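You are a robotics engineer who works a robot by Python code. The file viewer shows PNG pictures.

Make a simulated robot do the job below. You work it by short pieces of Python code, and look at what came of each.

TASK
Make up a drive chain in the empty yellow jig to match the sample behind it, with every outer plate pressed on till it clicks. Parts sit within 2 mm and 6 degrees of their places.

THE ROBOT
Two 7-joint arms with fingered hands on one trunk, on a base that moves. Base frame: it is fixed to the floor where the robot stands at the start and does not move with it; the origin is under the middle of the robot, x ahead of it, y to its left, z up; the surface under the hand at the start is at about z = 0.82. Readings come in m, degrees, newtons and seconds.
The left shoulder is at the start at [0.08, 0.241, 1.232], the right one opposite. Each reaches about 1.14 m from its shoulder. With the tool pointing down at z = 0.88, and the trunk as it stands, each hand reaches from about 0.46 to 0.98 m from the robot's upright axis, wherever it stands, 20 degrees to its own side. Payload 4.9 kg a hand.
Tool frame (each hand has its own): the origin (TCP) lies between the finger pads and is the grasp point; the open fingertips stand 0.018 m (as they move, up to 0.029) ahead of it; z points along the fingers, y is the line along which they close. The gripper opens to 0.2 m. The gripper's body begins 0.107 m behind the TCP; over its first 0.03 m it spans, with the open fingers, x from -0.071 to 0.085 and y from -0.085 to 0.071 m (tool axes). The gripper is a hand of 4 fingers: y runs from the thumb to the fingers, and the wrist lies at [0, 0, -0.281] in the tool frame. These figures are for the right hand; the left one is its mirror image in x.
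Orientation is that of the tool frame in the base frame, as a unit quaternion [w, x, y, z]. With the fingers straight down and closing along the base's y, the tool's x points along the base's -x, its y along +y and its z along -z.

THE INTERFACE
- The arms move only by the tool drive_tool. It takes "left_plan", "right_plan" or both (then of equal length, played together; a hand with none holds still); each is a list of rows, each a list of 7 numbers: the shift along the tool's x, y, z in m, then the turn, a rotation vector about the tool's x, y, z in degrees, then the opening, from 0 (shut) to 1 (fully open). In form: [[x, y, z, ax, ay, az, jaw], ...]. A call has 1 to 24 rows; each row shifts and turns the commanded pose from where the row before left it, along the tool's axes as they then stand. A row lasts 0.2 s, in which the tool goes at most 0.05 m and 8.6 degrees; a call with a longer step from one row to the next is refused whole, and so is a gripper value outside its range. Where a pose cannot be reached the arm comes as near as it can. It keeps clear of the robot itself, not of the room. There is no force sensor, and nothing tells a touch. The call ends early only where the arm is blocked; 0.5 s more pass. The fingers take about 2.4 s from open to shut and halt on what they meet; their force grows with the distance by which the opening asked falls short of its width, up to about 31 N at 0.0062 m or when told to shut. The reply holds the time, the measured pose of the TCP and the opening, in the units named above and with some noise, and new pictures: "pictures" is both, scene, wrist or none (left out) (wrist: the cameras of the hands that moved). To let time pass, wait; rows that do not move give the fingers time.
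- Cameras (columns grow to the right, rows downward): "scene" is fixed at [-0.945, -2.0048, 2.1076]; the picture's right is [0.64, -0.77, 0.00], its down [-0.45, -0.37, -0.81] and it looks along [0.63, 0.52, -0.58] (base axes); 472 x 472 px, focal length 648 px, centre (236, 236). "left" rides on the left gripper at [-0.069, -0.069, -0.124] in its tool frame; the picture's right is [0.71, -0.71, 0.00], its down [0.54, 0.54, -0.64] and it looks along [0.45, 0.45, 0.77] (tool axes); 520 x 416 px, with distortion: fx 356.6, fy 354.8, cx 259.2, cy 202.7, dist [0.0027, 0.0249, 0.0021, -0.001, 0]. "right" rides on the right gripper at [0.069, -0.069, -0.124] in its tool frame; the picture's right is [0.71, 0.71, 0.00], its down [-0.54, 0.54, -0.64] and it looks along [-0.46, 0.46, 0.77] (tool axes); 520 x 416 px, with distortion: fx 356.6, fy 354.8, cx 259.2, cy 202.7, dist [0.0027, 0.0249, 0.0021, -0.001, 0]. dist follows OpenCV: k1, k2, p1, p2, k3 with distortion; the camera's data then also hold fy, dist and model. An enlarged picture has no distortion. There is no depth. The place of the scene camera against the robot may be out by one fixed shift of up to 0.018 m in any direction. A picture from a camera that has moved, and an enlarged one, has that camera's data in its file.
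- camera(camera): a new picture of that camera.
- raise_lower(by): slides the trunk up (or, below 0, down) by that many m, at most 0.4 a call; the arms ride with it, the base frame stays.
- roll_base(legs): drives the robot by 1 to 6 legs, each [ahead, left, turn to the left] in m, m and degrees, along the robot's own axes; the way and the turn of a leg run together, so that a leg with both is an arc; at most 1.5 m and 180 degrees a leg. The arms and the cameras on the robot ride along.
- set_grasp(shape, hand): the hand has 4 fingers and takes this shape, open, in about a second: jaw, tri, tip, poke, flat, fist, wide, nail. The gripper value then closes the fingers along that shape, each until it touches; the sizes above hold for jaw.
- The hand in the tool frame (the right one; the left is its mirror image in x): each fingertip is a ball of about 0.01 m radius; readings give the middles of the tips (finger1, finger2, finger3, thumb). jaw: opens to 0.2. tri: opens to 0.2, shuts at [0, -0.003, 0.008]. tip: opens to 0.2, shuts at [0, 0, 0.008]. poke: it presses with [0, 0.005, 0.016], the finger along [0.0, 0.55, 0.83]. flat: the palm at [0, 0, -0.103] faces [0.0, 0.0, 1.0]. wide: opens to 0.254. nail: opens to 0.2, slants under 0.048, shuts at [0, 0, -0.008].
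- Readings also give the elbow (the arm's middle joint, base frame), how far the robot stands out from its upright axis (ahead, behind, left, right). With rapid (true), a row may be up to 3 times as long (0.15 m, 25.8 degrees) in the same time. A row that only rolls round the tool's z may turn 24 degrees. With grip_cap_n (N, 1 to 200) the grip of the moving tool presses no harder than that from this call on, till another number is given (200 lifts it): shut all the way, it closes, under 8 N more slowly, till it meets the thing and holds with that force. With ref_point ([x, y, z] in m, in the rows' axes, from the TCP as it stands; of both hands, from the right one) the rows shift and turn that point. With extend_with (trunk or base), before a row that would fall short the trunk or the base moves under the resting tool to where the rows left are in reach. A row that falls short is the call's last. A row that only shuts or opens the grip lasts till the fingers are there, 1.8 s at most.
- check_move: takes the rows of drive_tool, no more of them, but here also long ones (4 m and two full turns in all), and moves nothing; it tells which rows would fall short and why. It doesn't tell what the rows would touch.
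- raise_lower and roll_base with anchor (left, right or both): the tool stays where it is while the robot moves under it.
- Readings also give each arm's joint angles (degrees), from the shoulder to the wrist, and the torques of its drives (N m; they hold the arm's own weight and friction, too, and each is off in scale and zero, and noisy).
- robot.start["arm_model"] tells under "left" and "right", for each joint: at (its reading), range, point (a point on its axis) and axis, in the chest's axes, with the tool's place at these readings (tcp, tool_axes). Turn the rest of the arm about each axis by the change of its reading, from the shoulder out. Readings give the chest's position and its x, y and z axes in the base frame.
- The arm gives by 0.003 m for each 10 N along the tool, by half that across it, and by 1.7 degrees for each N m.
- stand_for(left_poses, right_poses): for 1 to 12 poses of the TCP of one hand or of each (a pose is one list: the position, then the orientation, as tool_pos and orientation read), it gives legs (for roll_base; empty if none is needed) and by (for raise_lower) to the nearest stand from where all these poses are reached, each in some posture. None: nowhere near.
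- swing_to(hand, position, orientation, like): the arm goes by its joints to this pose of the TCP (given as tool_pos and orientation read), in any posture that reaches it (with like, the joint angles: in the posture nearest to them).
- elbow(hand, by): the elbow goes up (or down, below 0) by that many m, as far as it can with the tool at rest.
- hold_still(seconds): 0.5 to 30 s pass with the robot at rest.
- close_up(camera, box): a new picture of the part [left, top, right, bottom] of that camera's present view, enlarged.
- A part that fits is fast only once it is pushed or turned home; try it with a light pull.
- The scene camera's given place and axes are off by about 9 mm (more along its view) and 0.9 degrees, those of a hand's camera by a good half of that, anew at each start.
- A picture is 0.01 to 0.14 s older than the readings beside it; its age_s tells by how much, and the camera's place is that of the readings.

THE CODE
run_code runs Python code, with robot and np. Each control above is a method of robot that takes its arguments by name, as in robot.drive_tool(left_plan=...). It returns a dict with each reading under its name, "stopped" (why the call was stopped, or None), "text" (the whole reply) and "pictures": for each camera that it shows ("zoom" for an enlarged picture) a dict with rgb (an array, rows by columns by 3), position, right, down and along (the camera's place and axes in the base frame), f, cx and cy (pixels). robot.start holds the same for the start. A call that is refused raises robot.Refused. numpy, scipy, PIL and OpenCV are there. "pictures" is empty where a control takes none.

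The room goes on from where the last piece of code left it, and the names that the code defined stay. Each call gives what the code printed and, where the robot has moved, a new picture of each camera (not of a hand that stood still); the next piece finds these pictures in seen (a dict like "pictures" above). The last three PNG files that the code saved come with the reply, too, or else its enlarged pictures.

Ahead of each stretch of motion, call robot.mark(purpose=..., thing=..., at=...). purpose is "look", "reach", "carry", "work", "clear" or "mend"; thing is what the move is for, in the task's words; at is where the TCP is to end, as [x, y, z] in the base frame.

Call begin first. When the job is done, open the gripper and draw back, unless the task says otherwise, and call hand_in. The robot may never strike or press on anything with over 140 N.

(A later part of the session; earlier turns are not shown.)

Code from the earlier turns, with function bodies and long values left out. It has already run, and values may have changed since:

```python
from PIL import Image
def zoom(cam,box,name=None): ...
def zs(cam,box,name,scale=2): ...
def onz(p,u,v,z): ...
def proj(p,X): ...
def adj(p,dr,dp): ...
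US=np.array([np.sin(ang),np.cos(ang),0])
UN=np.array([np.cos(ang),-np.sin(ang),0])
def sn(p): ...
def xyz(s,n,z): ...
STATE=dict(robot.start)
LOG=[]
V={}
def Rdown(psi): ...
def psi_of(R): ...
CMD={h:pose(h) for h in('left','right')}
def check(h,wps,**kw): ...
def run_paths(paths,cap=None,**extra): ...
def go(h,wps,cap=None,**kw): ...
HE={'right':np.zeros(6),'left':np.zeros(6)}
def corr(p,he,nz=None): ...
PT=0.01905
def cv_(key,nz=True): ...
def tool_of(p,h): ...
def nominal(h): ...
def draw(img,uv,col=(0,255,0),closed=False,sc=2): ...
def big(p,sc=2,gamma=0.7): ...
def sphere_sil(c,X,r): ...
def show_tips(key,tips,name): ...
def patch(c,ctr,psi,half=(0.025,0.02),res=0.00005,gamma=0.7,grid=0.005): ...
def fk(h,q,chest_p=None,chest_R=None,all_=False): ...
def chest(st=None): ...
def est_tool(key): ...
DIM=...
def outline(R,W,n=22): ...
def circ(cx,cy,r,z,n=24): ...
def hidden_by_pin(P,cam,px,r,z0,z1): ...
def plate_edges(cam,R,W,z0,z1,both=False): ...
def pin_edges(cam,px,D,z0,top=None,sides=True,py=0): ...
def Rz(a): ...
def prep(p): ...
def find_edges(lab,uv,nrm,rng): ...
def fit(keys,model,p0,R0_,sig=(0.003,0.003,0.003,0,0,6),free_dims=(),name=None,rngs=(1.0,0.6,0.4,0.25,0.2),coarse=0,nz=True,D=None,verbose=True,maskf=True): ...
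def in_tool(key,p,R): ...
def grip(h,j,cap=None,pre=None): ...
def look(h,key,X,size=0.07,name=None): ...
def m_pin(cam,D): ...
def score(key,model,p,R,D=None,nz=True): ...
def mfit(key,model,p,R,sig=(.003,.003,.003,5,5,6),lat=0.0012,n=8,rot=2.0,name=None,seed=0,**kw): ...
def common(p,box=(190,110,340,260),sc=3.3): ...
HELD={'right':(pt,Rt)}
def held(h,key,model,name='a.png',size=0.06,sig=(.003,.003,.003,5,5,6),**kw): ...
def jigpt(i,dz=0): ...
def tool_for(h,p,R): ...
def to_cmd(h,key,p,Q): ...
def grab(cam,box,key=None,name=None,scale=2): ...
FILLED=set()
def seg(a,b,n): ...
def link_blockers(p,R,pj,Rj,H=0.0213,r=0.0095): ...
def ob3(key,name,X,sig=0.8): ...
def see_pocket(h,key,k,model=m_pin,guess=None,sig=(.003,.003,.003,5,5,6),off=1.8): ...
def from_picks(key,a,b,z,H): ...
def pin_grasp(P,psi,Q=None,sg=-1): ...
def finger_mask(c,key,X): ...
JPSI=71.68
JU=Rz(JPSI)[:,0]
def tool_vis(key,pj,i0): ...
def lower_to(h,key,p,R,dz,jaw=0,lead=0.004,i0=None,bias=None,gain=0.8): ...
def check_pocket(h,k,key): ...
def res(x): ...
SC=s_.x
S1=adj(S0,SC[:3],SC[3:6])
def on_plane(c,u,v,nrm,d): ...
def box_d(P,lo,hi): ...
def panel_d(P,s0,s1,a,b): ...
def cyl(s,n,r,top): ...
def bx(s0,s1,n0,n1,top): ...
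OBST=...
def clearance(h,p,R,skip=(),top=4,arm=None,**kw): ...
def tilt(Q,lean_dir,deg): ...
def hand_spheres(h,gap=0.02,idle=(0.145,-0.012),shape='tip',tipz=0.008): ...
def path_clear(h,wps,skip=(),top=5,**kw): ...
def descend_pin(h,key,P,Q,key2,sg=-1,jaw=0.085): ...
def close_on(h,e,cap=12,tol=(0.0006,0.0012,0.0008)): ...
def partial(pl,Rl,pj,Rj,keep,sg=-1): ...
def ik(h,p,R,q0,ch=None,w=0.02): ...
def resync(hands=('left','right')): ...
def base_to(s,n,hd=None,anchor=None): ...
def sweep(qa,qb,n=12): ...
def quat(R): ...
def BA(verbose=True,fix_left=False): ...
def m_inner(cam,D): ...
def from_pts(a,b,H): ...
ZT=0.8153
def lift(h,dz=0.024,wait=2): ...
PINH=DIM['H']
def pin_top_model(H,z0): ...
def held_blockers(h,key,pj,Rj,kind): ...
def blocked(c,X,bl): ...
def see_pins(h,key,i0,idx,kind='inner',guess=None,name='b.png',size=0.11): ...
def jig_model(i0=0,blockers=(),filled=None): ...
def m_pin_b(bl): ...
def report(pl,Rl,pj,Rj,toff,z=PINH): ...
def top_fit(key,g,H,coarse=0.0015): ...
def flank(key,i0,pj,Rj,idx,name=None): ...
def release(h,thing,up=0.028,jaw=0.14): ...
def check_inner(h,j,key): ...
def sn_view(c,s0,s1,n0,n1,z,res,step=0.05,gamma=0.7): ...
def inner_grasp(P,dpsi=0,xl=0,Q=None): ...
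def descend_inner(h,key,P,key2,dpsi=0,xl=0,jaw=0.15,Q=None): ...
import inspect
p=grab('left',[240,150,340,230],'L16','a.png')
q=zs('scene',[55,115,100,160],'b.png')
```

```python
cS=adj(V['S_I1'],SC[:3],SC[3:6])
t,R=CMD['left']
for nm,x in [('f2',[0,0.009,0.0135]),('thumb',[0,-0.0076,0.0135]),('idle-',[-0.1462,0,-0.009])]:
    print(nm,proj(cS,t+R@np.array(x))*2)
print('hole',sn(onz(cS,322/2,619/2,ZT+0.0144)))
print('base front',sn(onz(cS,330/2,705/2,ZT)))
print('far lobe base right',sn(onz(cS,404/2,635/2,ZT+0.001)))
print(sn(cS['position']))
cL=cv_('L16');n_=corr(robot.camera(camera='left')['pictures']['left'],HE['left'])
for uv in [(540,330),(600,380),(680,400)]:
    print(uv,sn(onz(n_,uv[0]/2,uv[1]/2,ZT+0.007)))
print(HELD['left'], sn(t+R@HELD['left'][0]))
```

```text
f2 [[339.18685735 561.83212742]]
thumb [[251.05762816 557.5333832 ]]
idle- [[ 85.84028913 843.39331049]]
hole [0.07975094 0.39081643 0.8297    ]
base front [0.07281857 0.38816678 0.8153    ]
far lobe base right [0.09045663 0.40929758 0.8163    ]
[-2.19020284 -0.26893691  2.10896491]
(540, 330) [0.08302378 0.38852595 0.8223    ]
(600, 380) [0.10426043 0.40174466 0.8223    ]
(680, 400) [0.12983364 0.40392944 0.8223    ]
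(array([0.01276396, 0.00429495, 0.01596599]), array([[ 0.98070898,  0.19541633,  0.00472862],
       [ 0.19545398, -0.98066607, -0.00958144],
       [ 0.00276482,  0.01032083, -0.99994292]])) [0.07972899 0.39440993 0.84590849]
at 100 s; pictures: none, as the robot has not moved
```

```python
P=(xyz(0.088,0.396,ZT),Rz(40))
gp,gQ=inner_grasp(P,10)
print(sn(gp),clearance('left',gp,gQ,gap=0.03), clearance('left',gp,gQ,gap=0.015,idle=(0.118,0.005)))
robot.mark(purpose='mend',thing='inner link that slipped from the pinch',at=list(gp))
go('left',[(gp+[0,0,0.032],gQ,0.15,0.012)])
look('left','L17',P[0]+[0,0,0.008],0.08,'a.png')
```

```text
[0.08799778 0.39492297 0.8385    ] table 4 rag 18 white 28 block0 46 table 4 rag 14 white 38 block0 54
left t 101.4 sn [0.0891 0.3952 0.8708] err mm [0.6 1.  0.3] deg [-0.15  0.31  0.05] gap 0.0285 j [90.3, 78.7, -98.0, 138.2, 76.8, -93.1, 26.7]
at 101 s; pictures: scene, left, a.png
```

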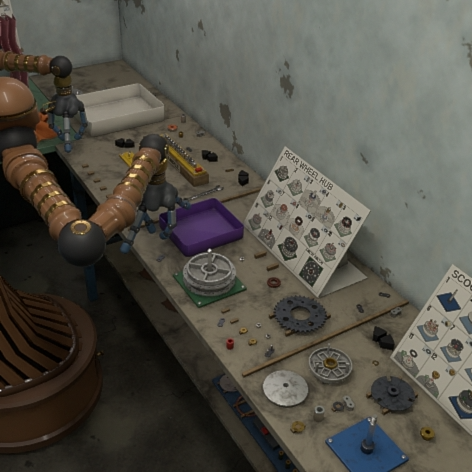

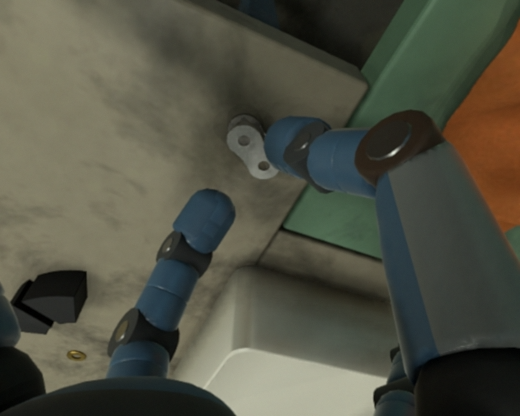

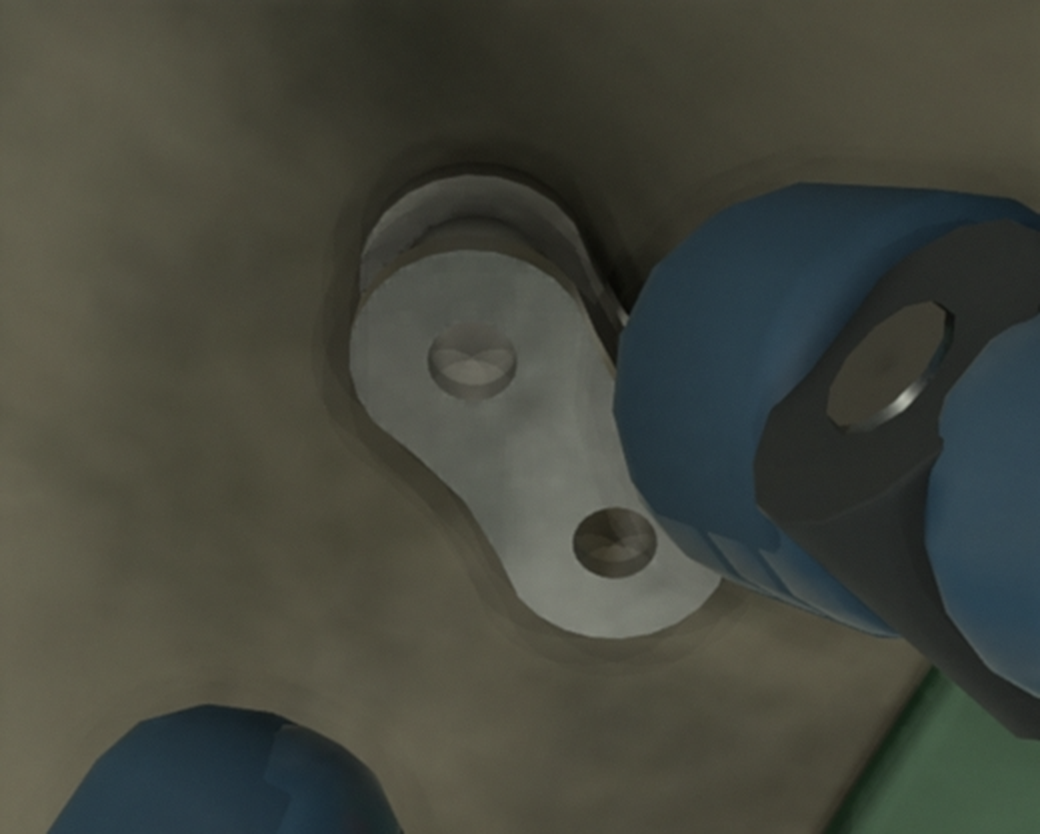

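```python
P=from_picks('L17',(472,360),(614,542),ZT,0.0144)
P=mfit('L17',m_inner,*P,sig=(.003,.003,.002,0,0,3),name='a.png')
for d in (5,8,10,12):
    gp,gQ=inner_grasp(P,d);print(d,psi_of(gQ),clearance('left',gp,gQ,gap=0.03), '|',clearance('left',gp,gQ,gap=0.015,idle=(0.118,0.005)))
```

```text
pitch 0.019092133540781955
score 0.71 fit ['L17'] sn [0.0893 0.3946 0.8153] psi 39.03 tilt [0. 0.] inl 148/156 sd [0.11 0.02 0.19 0.14] {}
5 44.025993982336146 table 4 white 16 rag 27 block0 61 | table 4 rag 23 white 28 block0 66
8 47.025993982336146 table 4 rag 22 white 22 block0 54 | table 4 rag 17 white 34 block0 61
10 49.025993982336146 table 4 rag 18 white 27 block0 50 | table 4 rag 14 white 38 block0 57
12 51.025993982336146 table 4 rag 14 white 32 block0 46 | table 4 rag 10 white 41 block0 54
at 101 s; pictures: a.png
```

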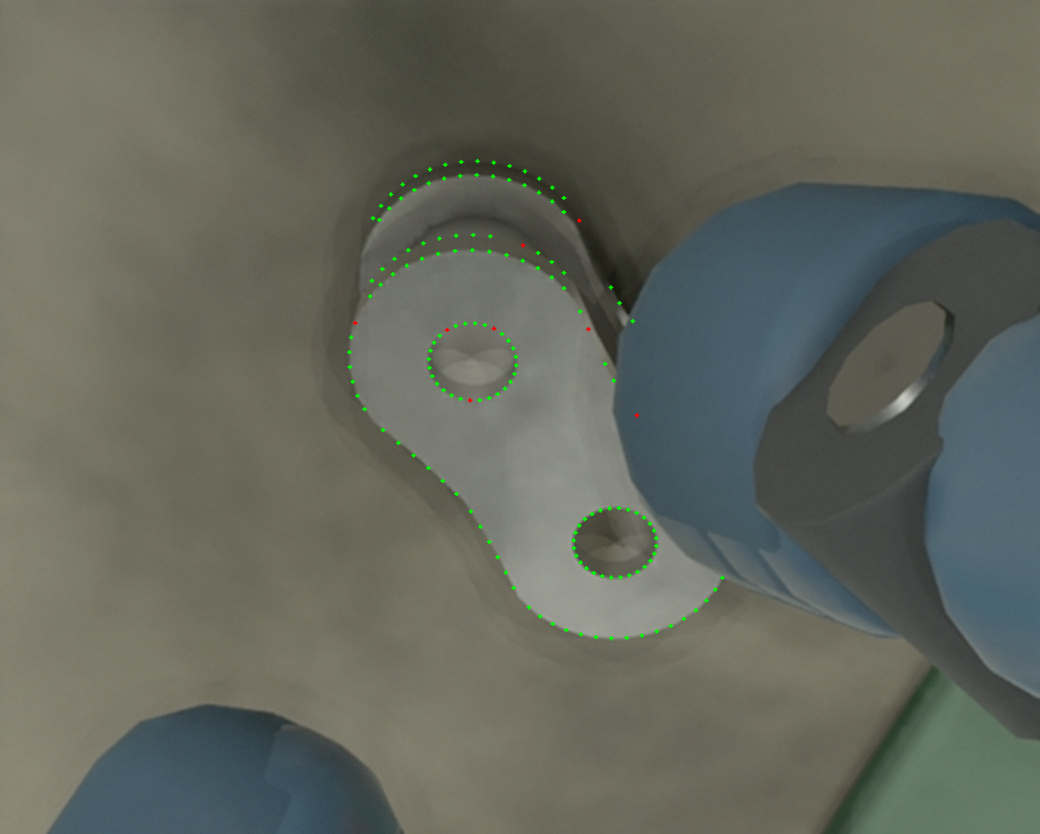

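```python
robot.mark(purpose='reach',thing='inner link',at=list(inner_grasp(P,4)[0]))
e=descend_inner('left','L17',P,'L18',dpsi=4)
```

```text
7 rows; white 12 rag 30 block0 62 rubber0 102 block1 105
left t 102.9 sn [0.0909 0.3958 0.8396] err mm [0.7 0.8 1.9] deg [0.07 0.14 0.18] gap 0.0299 j [90.7, 77.5, -102.5, 137.1, 72.2, -90.8, 19.1]
score 0.81 fit ['L18'] sn [0.0914 0.3942 0.816 ] psi 39.07 tilt [0. 0.] inl 193/204 sd [0.08 0.02 0.12 0.11] {}
error [-0.22  0.12  1.02] [[-0.1452, -0.0003, -0.0125], [-0.0001, 0.0252, 0.0083], [0.1456, -0.0002, -0.0128], [0.0002, -0.025, 0.0079]]
at 103 s; pictures: scene, left, a.png
```

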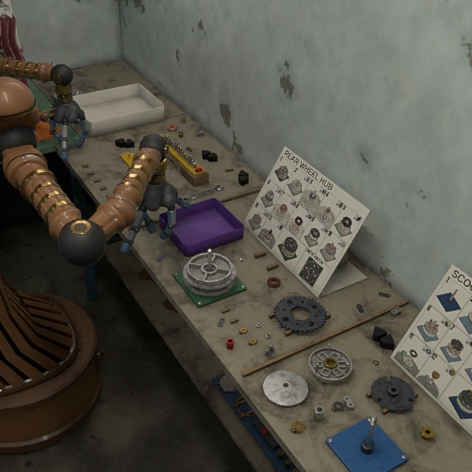

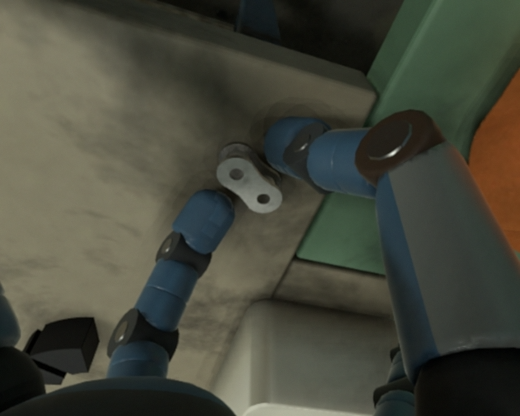

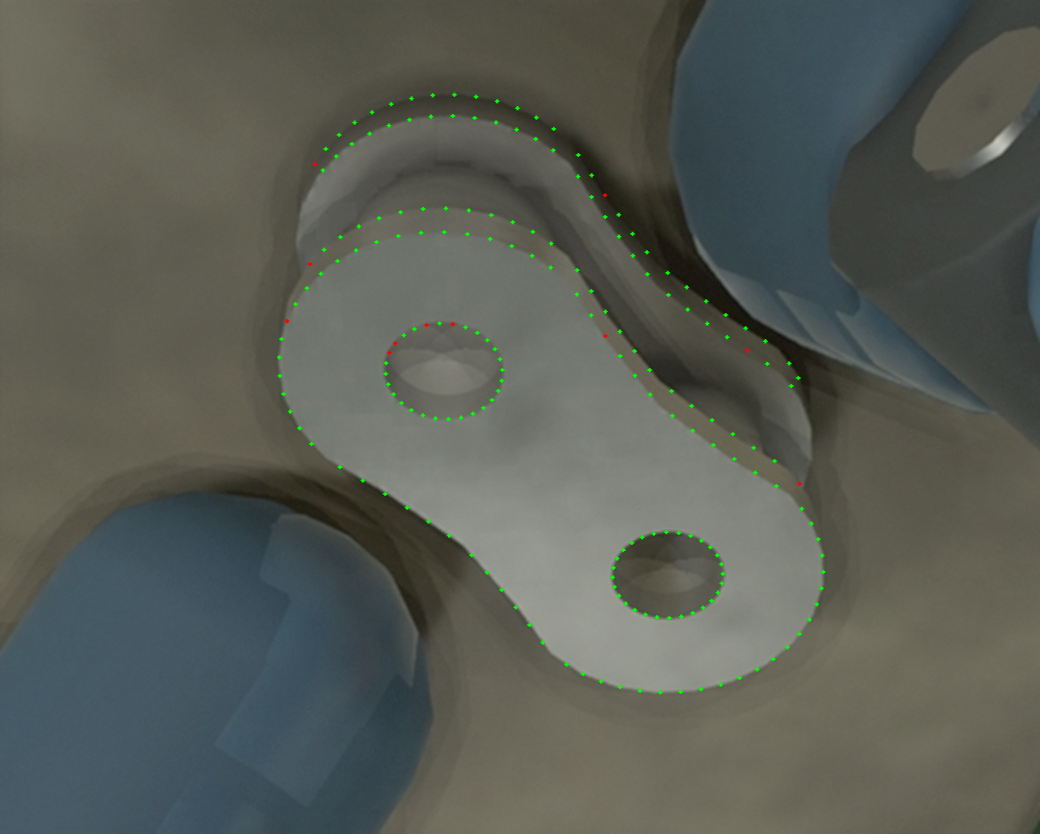

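```python
close_on('left',e,cap=12)
robot.mark(purpose='carry',thing='inner link',at=list(jigpt(0.5,0.02)))
lift('left',0.03,wait=1)
HELD['left']=(HELD['left'][0]-[0,0,0.004],HELD['left'][1])
pl,Rl=held('left','L19',m_inner)
```

```text
left t 104.0 sn [0.0902 0.3963 0.8397] err mm [1.1 0.2 2.9] deg [0.13 0.29 0.18] gap 0.0146 j [90.5, 77.5, -102.4, 136.9, 72.3, -90.9, 19.1]
tips [[-0.1452, -0.0003, -0.0125], [0.0008, 0.0177, 0.0085], [0.1456, -0.0002, -0.0128], [0.0006, -0.0178, 0.0084]] tq [-0.73, 20.93, 11.87, 4.85, 0.15, 0.28, -0.06]
left t 106.0 sn [0.09   0.3951 0.8674] err mm [-0.1  0.4  0.6] deg [0.07 0.14 0.18] gap 0.015 j [90.3, 79.5, -99.1, 138.2, 76.1, -91.8, 20.0]
[[-0.1154, -0.0007, 0.0051], [0.0007, 0.0137, 0.0072], [0.1209, 0.0006, 0.0043], [0.0002, -0.0148, 0.007]]
score 0.78 fit ['L19'] sn [0.0903 0.3959 0.8479] psi 43.60 tilt [-1.2 -0.8] inl 138/142 sd [0.13 0.06 0.16 0.25 0.18 0.2 ] {}
in tool mm [-0.    1.44 18.76] yaw -0.3 up [ 0.023 -0.015 -1.   ] pin a top [-9.03  1.17 -2.76]
at 106 s; pictures: scene, left, a.png
```

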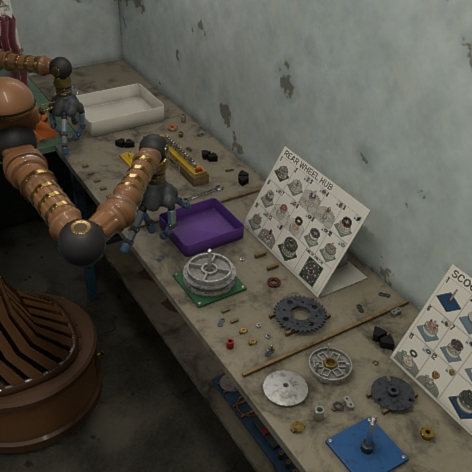

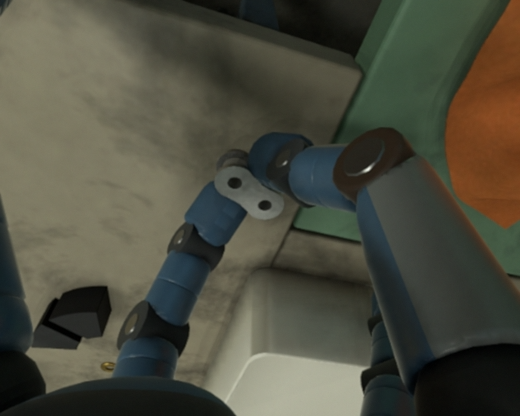

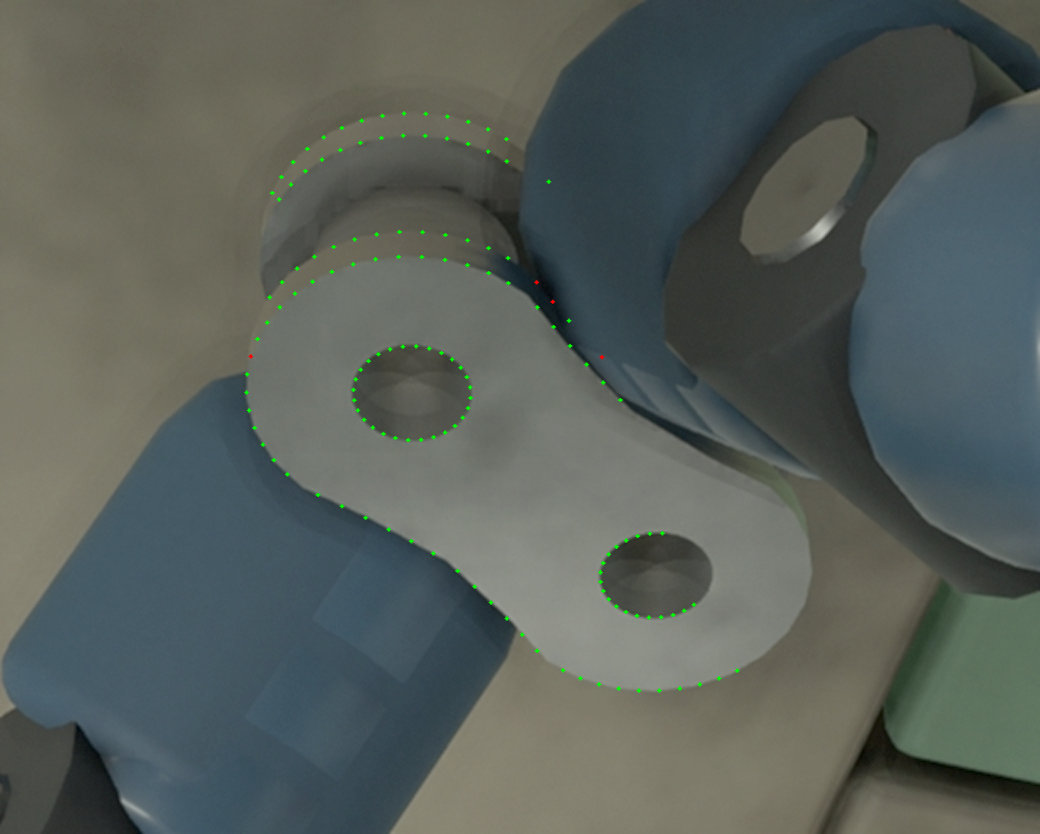

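```python
last={}
for L in LOG:
    for h in('left','right'):
        k=h+'_fingertips'
        if k in L:
            f=np.array(L[k]);
            if h in last and np.abs(f-last[h]).max()<0.0012: continue
            last[h]=f
            print(L.get('time'),h[0],L.get(h+'_shape'),'gap',L.get(h+'_finger_gap'),'idle',f[0,[0,2]],f[2,[0,2]],'act',f[1,1:],f[3,1:])
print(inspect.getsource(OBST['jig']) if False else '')
print([k for k in LOG[-1]])
```

```text
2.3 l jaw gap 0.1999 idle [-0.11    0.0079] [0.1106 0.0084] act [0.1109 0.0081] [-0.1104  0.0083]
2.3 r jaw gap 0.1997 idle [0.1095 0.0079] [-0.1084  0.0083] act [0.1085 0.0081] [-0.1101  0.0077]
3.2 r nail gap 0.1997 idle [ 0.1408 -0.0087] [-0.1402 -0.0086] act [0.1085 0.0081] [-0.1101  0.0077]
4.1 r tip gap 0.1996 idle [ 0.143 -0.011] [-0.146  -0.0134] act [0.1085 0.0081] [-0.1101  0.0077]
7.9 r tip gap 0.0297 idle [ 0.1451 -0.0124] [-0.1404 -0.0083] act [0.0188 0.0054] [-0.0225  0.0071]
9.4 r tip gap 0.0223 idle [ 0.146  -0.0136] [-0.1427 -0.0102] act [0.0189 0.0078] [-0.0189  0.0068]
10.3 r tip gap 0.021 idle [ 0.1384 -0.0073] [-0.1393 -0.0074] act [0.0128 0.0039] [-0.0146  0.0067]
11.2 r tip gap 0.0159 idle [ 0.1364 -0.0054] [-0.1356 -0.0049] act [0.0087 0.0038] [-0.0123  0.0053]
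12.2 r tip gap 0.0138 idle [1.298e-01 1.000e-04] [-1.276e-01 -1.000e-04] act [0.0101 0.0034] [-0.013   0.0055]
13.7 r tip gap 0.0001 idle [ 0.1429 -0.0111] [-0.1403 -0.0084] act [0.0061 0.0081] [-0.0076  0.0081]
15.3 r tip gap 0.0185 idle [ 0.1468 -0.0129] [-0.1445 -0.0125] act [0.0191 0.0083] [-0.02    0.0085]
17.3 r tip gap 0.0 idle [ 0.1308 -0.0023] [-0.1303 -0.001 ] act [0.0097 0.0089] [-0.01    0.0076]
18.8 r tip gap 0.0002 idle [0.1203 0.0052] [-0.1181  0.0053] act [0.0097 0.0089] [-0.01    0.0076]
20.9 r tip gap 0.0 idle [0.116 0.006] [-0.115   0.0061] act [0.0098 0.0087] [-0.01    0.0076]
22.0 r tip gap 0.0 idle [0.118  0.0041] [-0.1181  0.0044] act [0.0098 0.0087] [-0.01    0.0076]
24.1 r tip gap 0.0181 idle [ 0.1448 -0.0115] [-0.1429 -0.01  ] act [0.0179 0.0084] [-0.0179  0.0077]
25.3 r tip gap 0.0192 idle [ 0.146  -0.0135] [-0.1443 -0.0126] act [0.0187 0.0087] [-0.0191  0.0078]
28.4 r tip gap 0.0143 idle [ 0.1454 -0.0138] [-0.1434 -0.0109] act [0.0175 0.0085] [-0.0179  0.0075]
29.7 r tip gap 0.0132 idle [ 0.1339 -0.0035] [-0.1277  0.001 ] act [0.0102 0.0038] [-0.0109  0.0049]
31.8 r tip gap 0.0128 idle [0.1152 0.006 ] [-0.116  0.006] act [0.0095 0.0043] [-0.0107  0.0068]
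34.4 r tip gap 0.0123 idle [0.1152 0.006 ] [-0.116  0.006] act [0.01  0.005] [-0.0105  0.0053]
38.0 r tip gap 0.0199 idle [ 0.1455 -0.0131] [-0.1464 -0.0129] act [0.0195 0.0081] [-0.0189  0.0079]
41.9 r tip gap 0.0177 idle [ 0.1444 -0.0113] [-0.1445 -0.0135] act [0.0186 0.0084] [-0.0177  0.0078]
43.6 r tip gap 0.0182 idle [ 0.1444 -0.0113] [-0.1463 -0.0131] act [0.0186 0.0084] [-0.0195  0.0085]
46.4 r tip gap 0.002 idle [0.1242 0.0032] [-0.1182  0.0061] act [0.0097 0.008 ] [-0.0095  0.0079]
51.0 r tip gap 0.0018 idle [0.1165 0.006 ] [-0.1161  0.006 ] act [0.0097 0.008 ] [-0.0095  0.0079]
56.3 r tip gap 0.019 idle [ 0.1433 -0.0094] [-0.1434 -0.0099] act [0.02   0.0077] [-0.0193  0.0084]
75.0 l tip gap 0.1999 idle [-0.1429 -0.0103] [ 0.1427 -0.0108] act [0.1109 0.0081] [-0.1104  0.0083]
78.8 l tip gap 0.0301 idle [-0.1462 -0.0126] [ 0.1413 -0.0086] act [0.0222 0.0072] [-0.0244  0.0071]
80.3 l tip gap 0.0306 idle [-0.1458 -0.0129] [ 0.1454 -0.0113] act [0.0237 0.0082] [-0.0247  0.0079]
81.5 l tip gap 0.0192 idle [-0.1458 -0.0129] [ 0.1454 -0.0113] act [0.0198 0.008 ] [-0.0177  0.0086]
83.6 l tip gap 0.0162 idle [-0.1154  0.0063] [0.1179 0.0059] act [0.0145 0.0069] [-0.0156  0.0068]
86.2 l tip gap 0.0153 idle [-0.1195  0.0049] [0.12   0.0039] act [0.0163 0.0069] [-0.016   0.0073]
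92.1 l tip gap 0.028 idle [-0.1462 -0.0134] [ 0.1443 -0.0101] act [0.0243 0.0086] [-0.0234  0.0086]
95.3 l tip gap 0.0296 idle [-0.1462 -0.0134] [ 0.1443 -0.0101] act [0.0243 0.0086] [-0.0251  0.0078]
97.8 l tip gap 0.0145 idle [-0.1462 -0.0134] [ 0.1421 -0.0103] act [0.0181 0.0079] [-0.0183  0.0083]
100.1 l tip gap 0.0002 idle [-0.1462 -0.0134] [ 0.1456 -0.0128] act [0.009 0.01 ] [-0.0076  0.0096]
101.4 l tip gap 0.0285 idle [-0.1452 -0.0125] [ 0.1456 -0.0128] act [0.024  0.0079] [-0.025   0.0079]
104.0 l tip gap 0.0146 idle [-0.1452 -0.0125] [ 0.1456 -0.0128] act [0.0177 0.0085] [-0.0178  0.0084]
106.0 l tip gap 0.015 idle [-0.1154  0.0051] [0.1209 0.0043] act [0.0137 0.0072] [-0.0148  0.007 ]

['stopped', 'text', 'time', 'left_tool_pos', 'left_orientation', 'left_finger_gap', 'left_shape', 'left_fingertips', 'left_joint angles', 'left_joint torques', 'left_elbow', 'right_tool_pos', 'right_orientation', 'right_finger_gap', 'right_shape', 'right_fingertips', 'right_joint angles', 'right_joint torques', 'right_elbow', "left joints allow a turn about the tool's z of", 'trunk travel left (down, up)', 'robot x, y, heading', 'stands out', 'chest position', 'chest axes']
at 106 s; pictures: none, as the robot has not moved
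```

```python
p,R=CMD['left']
r=run_paths({'left':[(p+xyz(-0.0005*k*k/4,0.0005*k*k/4,0.0006*k),R,0) for k in range(1,7)]},cap=3)
print(r['left_fingertips'])
pl,Rl=held('left','L20',m_inner)
```

```text
left t 107.7 sn [0.0859 0.4    0.871 ] err mm [0.3 0.7 0.6] deg [0.07 0.14 0.18] gap 0.0133 j [89.3, 79.5, -98.4, 137.9, 76.6, -92.1, 20.7]
[[-0.1303, -0.0003, -0.001], [0.0012, 0.0154, 0.0081], [0.1301, 0.0, -0.0009], [0.0006, -0.0164, 0.0085]]
score 0.78 fit ['L20'] sn [0.0858 0.4    0.8504] psi 44.32 tilt [-1.4  0.7] inl 157/164 sd [0.13 0.06 0.16 0.23 0.17 0.19] {}
in tool mm [ 0.09  1.46 19.78] yaw -1.1 up [ 0.025  0.013 -1.   ] pin a top [-8.89  1.91 -1.76]
at 108 s; pictures: scene, left, a.png
```

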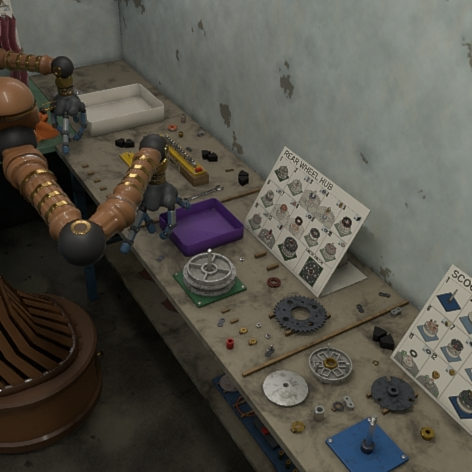

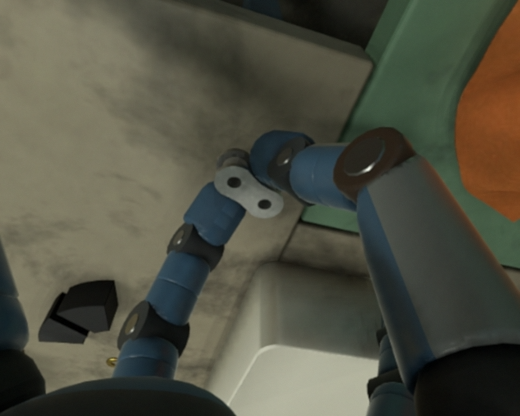

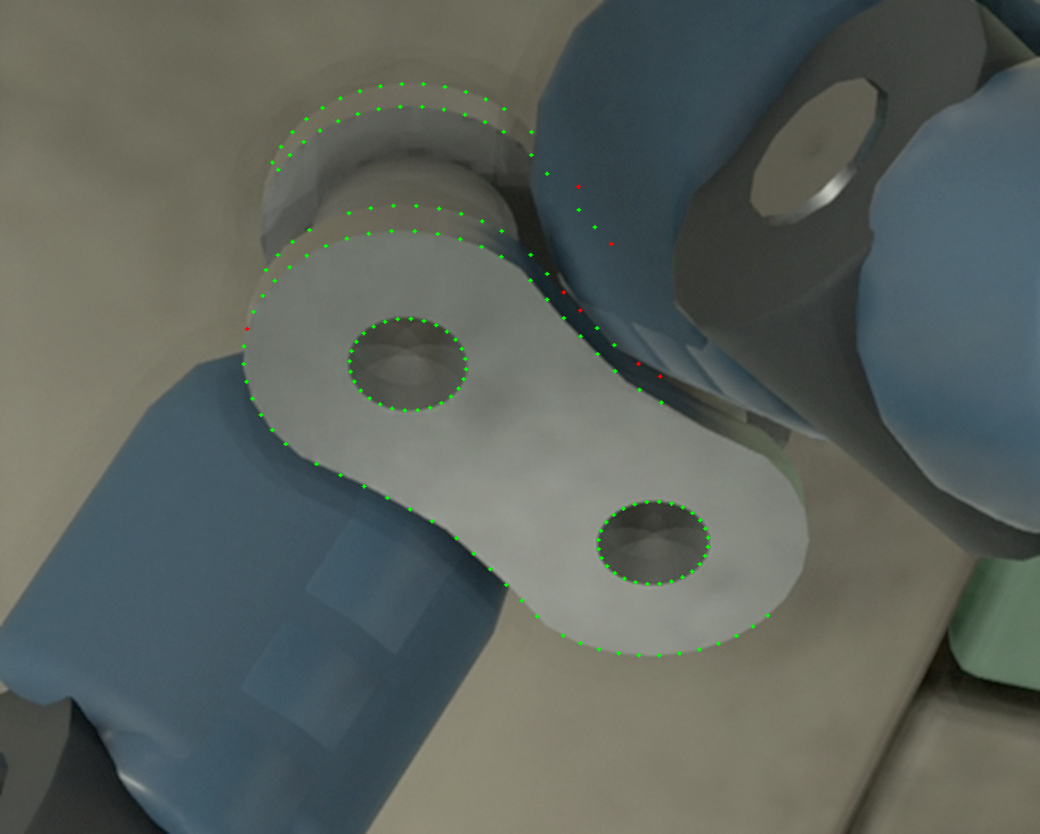

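```python
i0=0.5
tp,tQ=tool_for('left',jigpt(i0,PINH+0.012),Rz(JPSI))
print(sn(tp),psi_of(tQ),tQ[:,2])
mid=xyz(-0.03,0.44,0.905)
wps=[(mid,Rdown(55),0,0.035),(tp+[0,0,0.018]+US*0.03-UN*0.01,tQ,0,0.04),(tp,tQ,0,0.02)]
print(path_clear('left',wps,idle=(0.13,-0.001)));print(check('left',wps))
```

```text
[-0.34987451  0.55779626  0.87776672] 70.587517144109 [ 0.02035749  0.01983108 -0.99959607]
15 rows; white 7 jig pins 12 jig 30 rag 43 block0 53
every row is in reach
left fingertips at the last pose, as now bent (base frame): [[0.377, -0.629, 0.876], [0.436, -0.511, 0.871], [0.463, -0.384, 0.883], [0.405, -0.501, 0.87]]
at 108 s; pictures: scene
```

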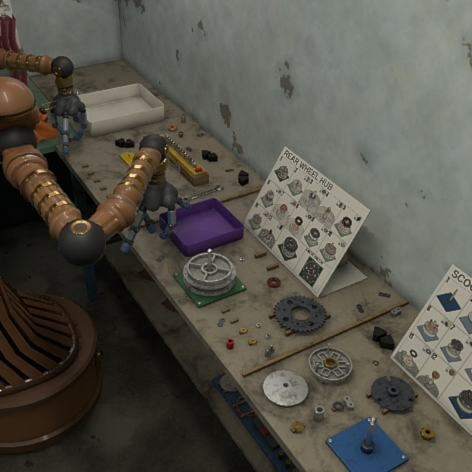

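```python
mid=xyz(-0.03,0.42,0.912)
wps=[(mid,Rdown(60),0,0.035),(tp+[0,0,0.018]+US*0.03-UN*0.012,tQ,0,0.04),(tp,tQ,0,0.02)]
print(path_clear('left',wps,idle=(0.13,-0.001)))
robot.mark(purpose='carry',thing='inner link',at=list(tp))
r=go('left',wps);print(r['left_fingertips'])
pl,Rl=held('left','L21',m_inner)
pj,Rj,pins=see_pins('left','L21',i0,[0,1,2])
```

```text
15 rows; jig pins 12 white 16 jig 30 rag 40 block0 56
left t 111.6 sn [-0.3497  0.5581  0.8788] err mm [0.3 0.  1. ] deg [-0.09  0.08  0.04] gap 0.0139 j [21.1, 76.6, -87.8, 106.5, 76.7, -96.9, 83.3]
[[-0.1315, -0.0004, -0.0025], [-0.0002, 0.0164, 0.0076], [0.1319, 0.0, -0.0018], [0.0006, -0.0164, 0.0085]]
score 0.82 fit ['L21'] sn [-0.3506  0.5603  0.8579] psi 70.82 tilt [-2.5 -0.4] inl 162/164 sd [0.16 0.08 0.18 0.18 0.22 0.17] {}
in tool mm [-0.27  1.69 19.64] yaw -0.3 up [ 0.068  0.004 -0.998] pin a top [-8.32  1.83 -2.27]
fit ['L21', 'L21k'] sn [-0.3494  0.5585  0.8254] psi 74.66 tilt [0. 0.] inl 73/103 sd [0.4  0.17 0.77 0.47] {}
 pin 0 off [ 0.14 -0.18] score 0.71 L21
at 112 s; pictures: scene, left, a.png, b.png
```

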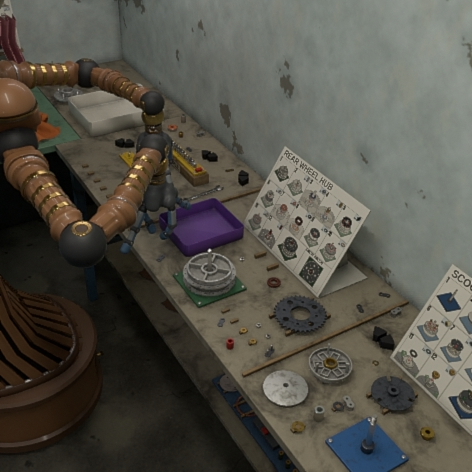

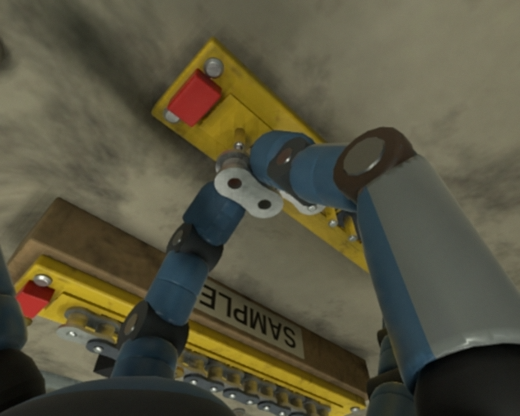

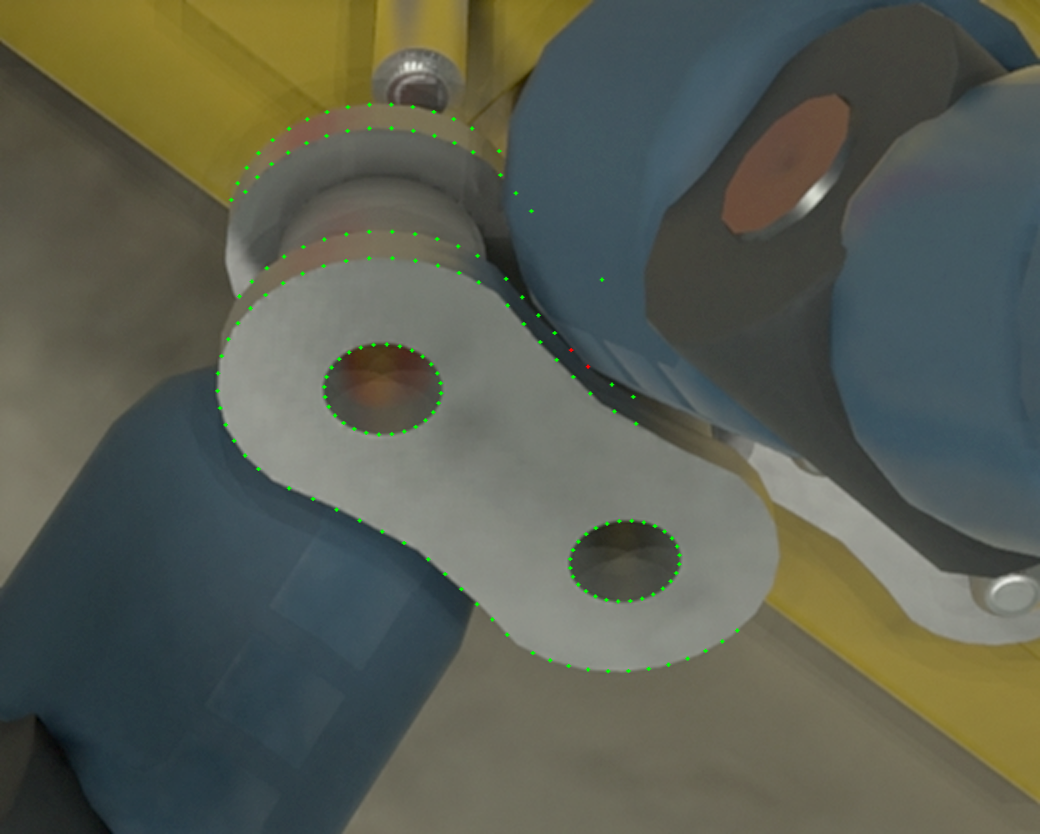

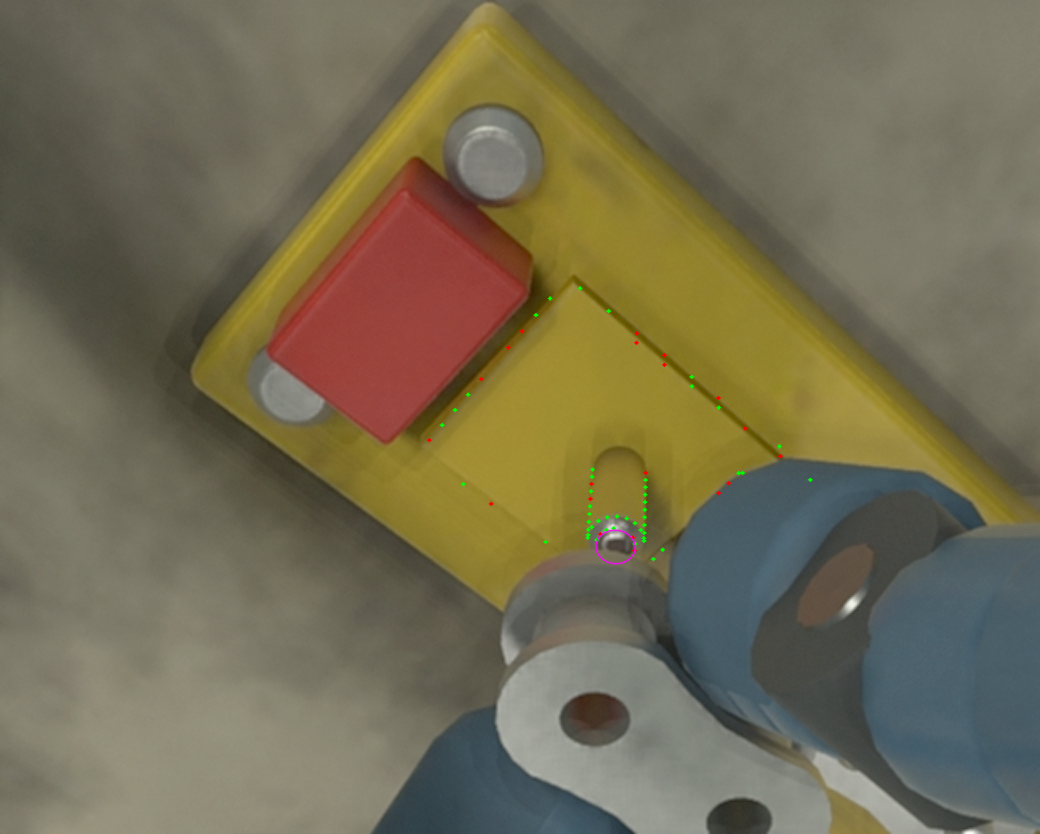

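```python
POFF={0:(0.1,0.2),1:(-0.2,-0.36),2:(-0.06,-0.22),3:(-0.15,-0.38),4:(-0.26,0.05),5:(0.1,0.4)}
def pin_top(i): return DIM['eH'] if i in(0,13) else PINH
def pins_now(): return sorted({0,13}|{i for k in FILLED for i in(2*k-1,2*k)})
def chain_model(i0,idx,bl=(),sides=()):
    def m(cam,D):
        Ps=[];Ts=[]
        for i in idx:
            o=np.array(POFF.get(i,(0,0)))*1e-3;H=pin_top(i)
            p,t=pin_edges(cam,(i-i0)*PT+o[0],D,0.004,top=H,sides=(i in sides),py=o[1]);Ps.append(p);Ts.append(t)
        P=np.vstack(Ps);return P,np.vstack(Ts),~blocked(cam,P,bl)
    return m
look('left','L21m',jigpt(4.3,0.02),0.07,'c.png')
im=big(V['L21m']);c=cv_('L21m')
for i in range(0,7):
    g=pj+Rz(JPSI)@[(i-i0)*PT,0,0];draw(im,proj(c,circ(g[0],g[1],DIM['rt'],g[2]+pin_top(i),24)[0]),(255,0,255),True)
Image.fromarray(im).save('c.png')
```

```text
at 112 s; pictures: c.png
```

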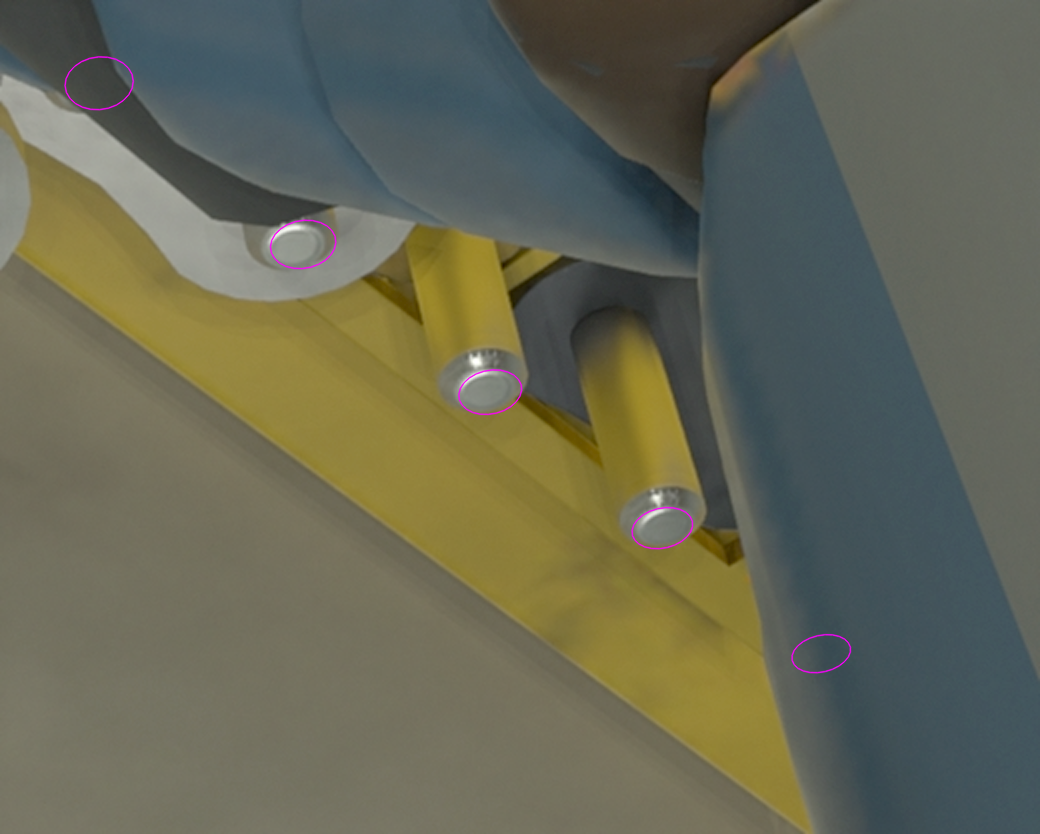

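```python
def fit_chain(keys,i0,idx,guess,sides=(),name='b.png',h=None,kind='inner'):
    bl=held_blockers(h,keys[0],guess,Rz(JPSI),kind) if h else ()
    m=chain_model(i0,idx,bl,sides)
    return fit(keys,m,guess,Rz(JPSI),sig=(.002,.002,.002,0,0,0.3),rngs=(0.6,0.4,0.25,0.2),name=name)
pj,Rj=fit_chain(['L21','L21k','L21m'],i0,[0,3,4,5],pj,sides=(0,4,5),h='left')
toff=np.r_[(np.array(POFF[0])+POFF[1])/2,0]*1e-3
report(pl,Rl,pj,Rj,toff)
```

```text
fit ['L21', 'L21k', 'L21m'] sn [-0.3494  0.5592  0.8253] psi 72.06 tilt [0. 0.] inl 129/153 sd [0.1  0.05 0.11 0.04] {}
held minus target mm [-1.14 -1.05 11.24] yaw -1.24
at 112 s; pictures: b.png
```

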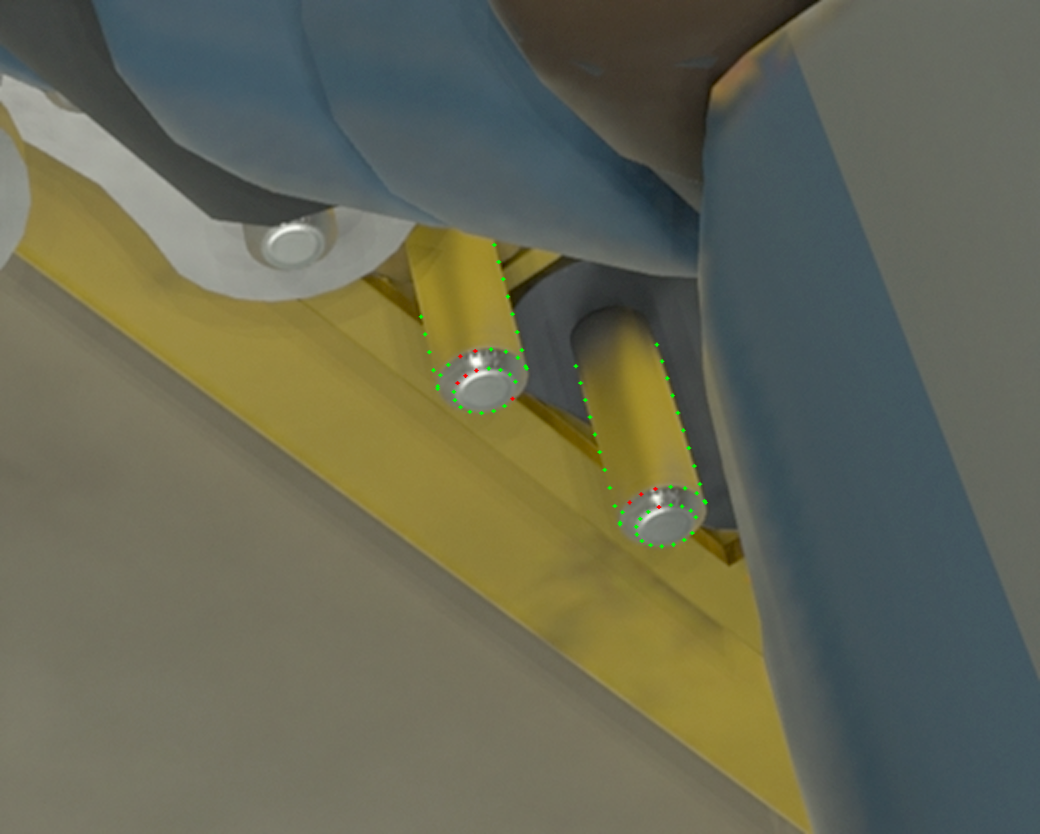

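```python
Rt_=Rj@Rz(-0.8)
lower_to('left','L21',pj+Rj@toff,Rt_,PINH+0.0016,i0=i0,gain=0.3)
def see2(h,key,i0,idx,guess,sides=(),model=m_inner,kind='inner',mid=None,size=0.07):
    pl,Rl=held(h,key,model)
    keys=[key]
    for n_,m_ in enumerate(mid):
        look(h,key+'km'[n_],guess+JU*PT*(m_-i0)+[0,0,0.016],size);keys.append(key+'km'[n_])
    bl=held_blockers(h,key,guess,Rz(JPSI),kind);m=chain_model(i0,idx,bl,sides)
    q=fit(keys[1:]+keys[:1],m,guess,Rz(JPSI),sig=(.002,.002,0,0,0,0),rngs=(0.6,0.4),coarse=0.003,verbose=False)
    pj,Rj=fit(keys,m,q[0],Rz(JPSI),sig=(.002,.002,.002,0,0,0.3),rngs=(0.6,0.4,0.25,0.2),name='b.png')
    return pl,Rl,pj,Rj
pl,Rl,pj,Rj=see2('left','L22',i0,[0,3,4,5],pj,sides=(0,4,5),mid=(4.3,))
report(pl,Rl,pj,Rj,toff)
```

```text
offset [-0.74  0.87 -0.9 ]
left t 112.6 sn [-0.3498  0.5588  0.8681] err mm [ 1.5 -0.9  0.3] deg [-0.24 -0.03  0.2 ] gap 0.0139 j [19.6, 77.3, -89.4, 105.1, 76.9, -97.5, 84.3]
score 0.84 fit ['L22'] sn [-0.3489  0.5589  0.8501] psi 71.16 tilt [0. 0.] inl 159/163 sd [0.12 0.07 0.14 0.17 0.19 0.16] {}
in tool mm [-0.31  1.68 19.65] yaw -0.1 up [ 0.068  0.005 -0.998] pin a top [-8.36  1.81 -2.26]
fit ['L22', 'L22k'] sn [-0.3478  0.5594  0.8259] psi 71.89 tilt [0. 0.] inl 82/95 sd [0.54 0.3  0.43 0.16] {}
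held minus target mm [-0.98  0.58  2.92] yaw -0.73
at 113 s; pictures: scene, left, a.png, b.png
```

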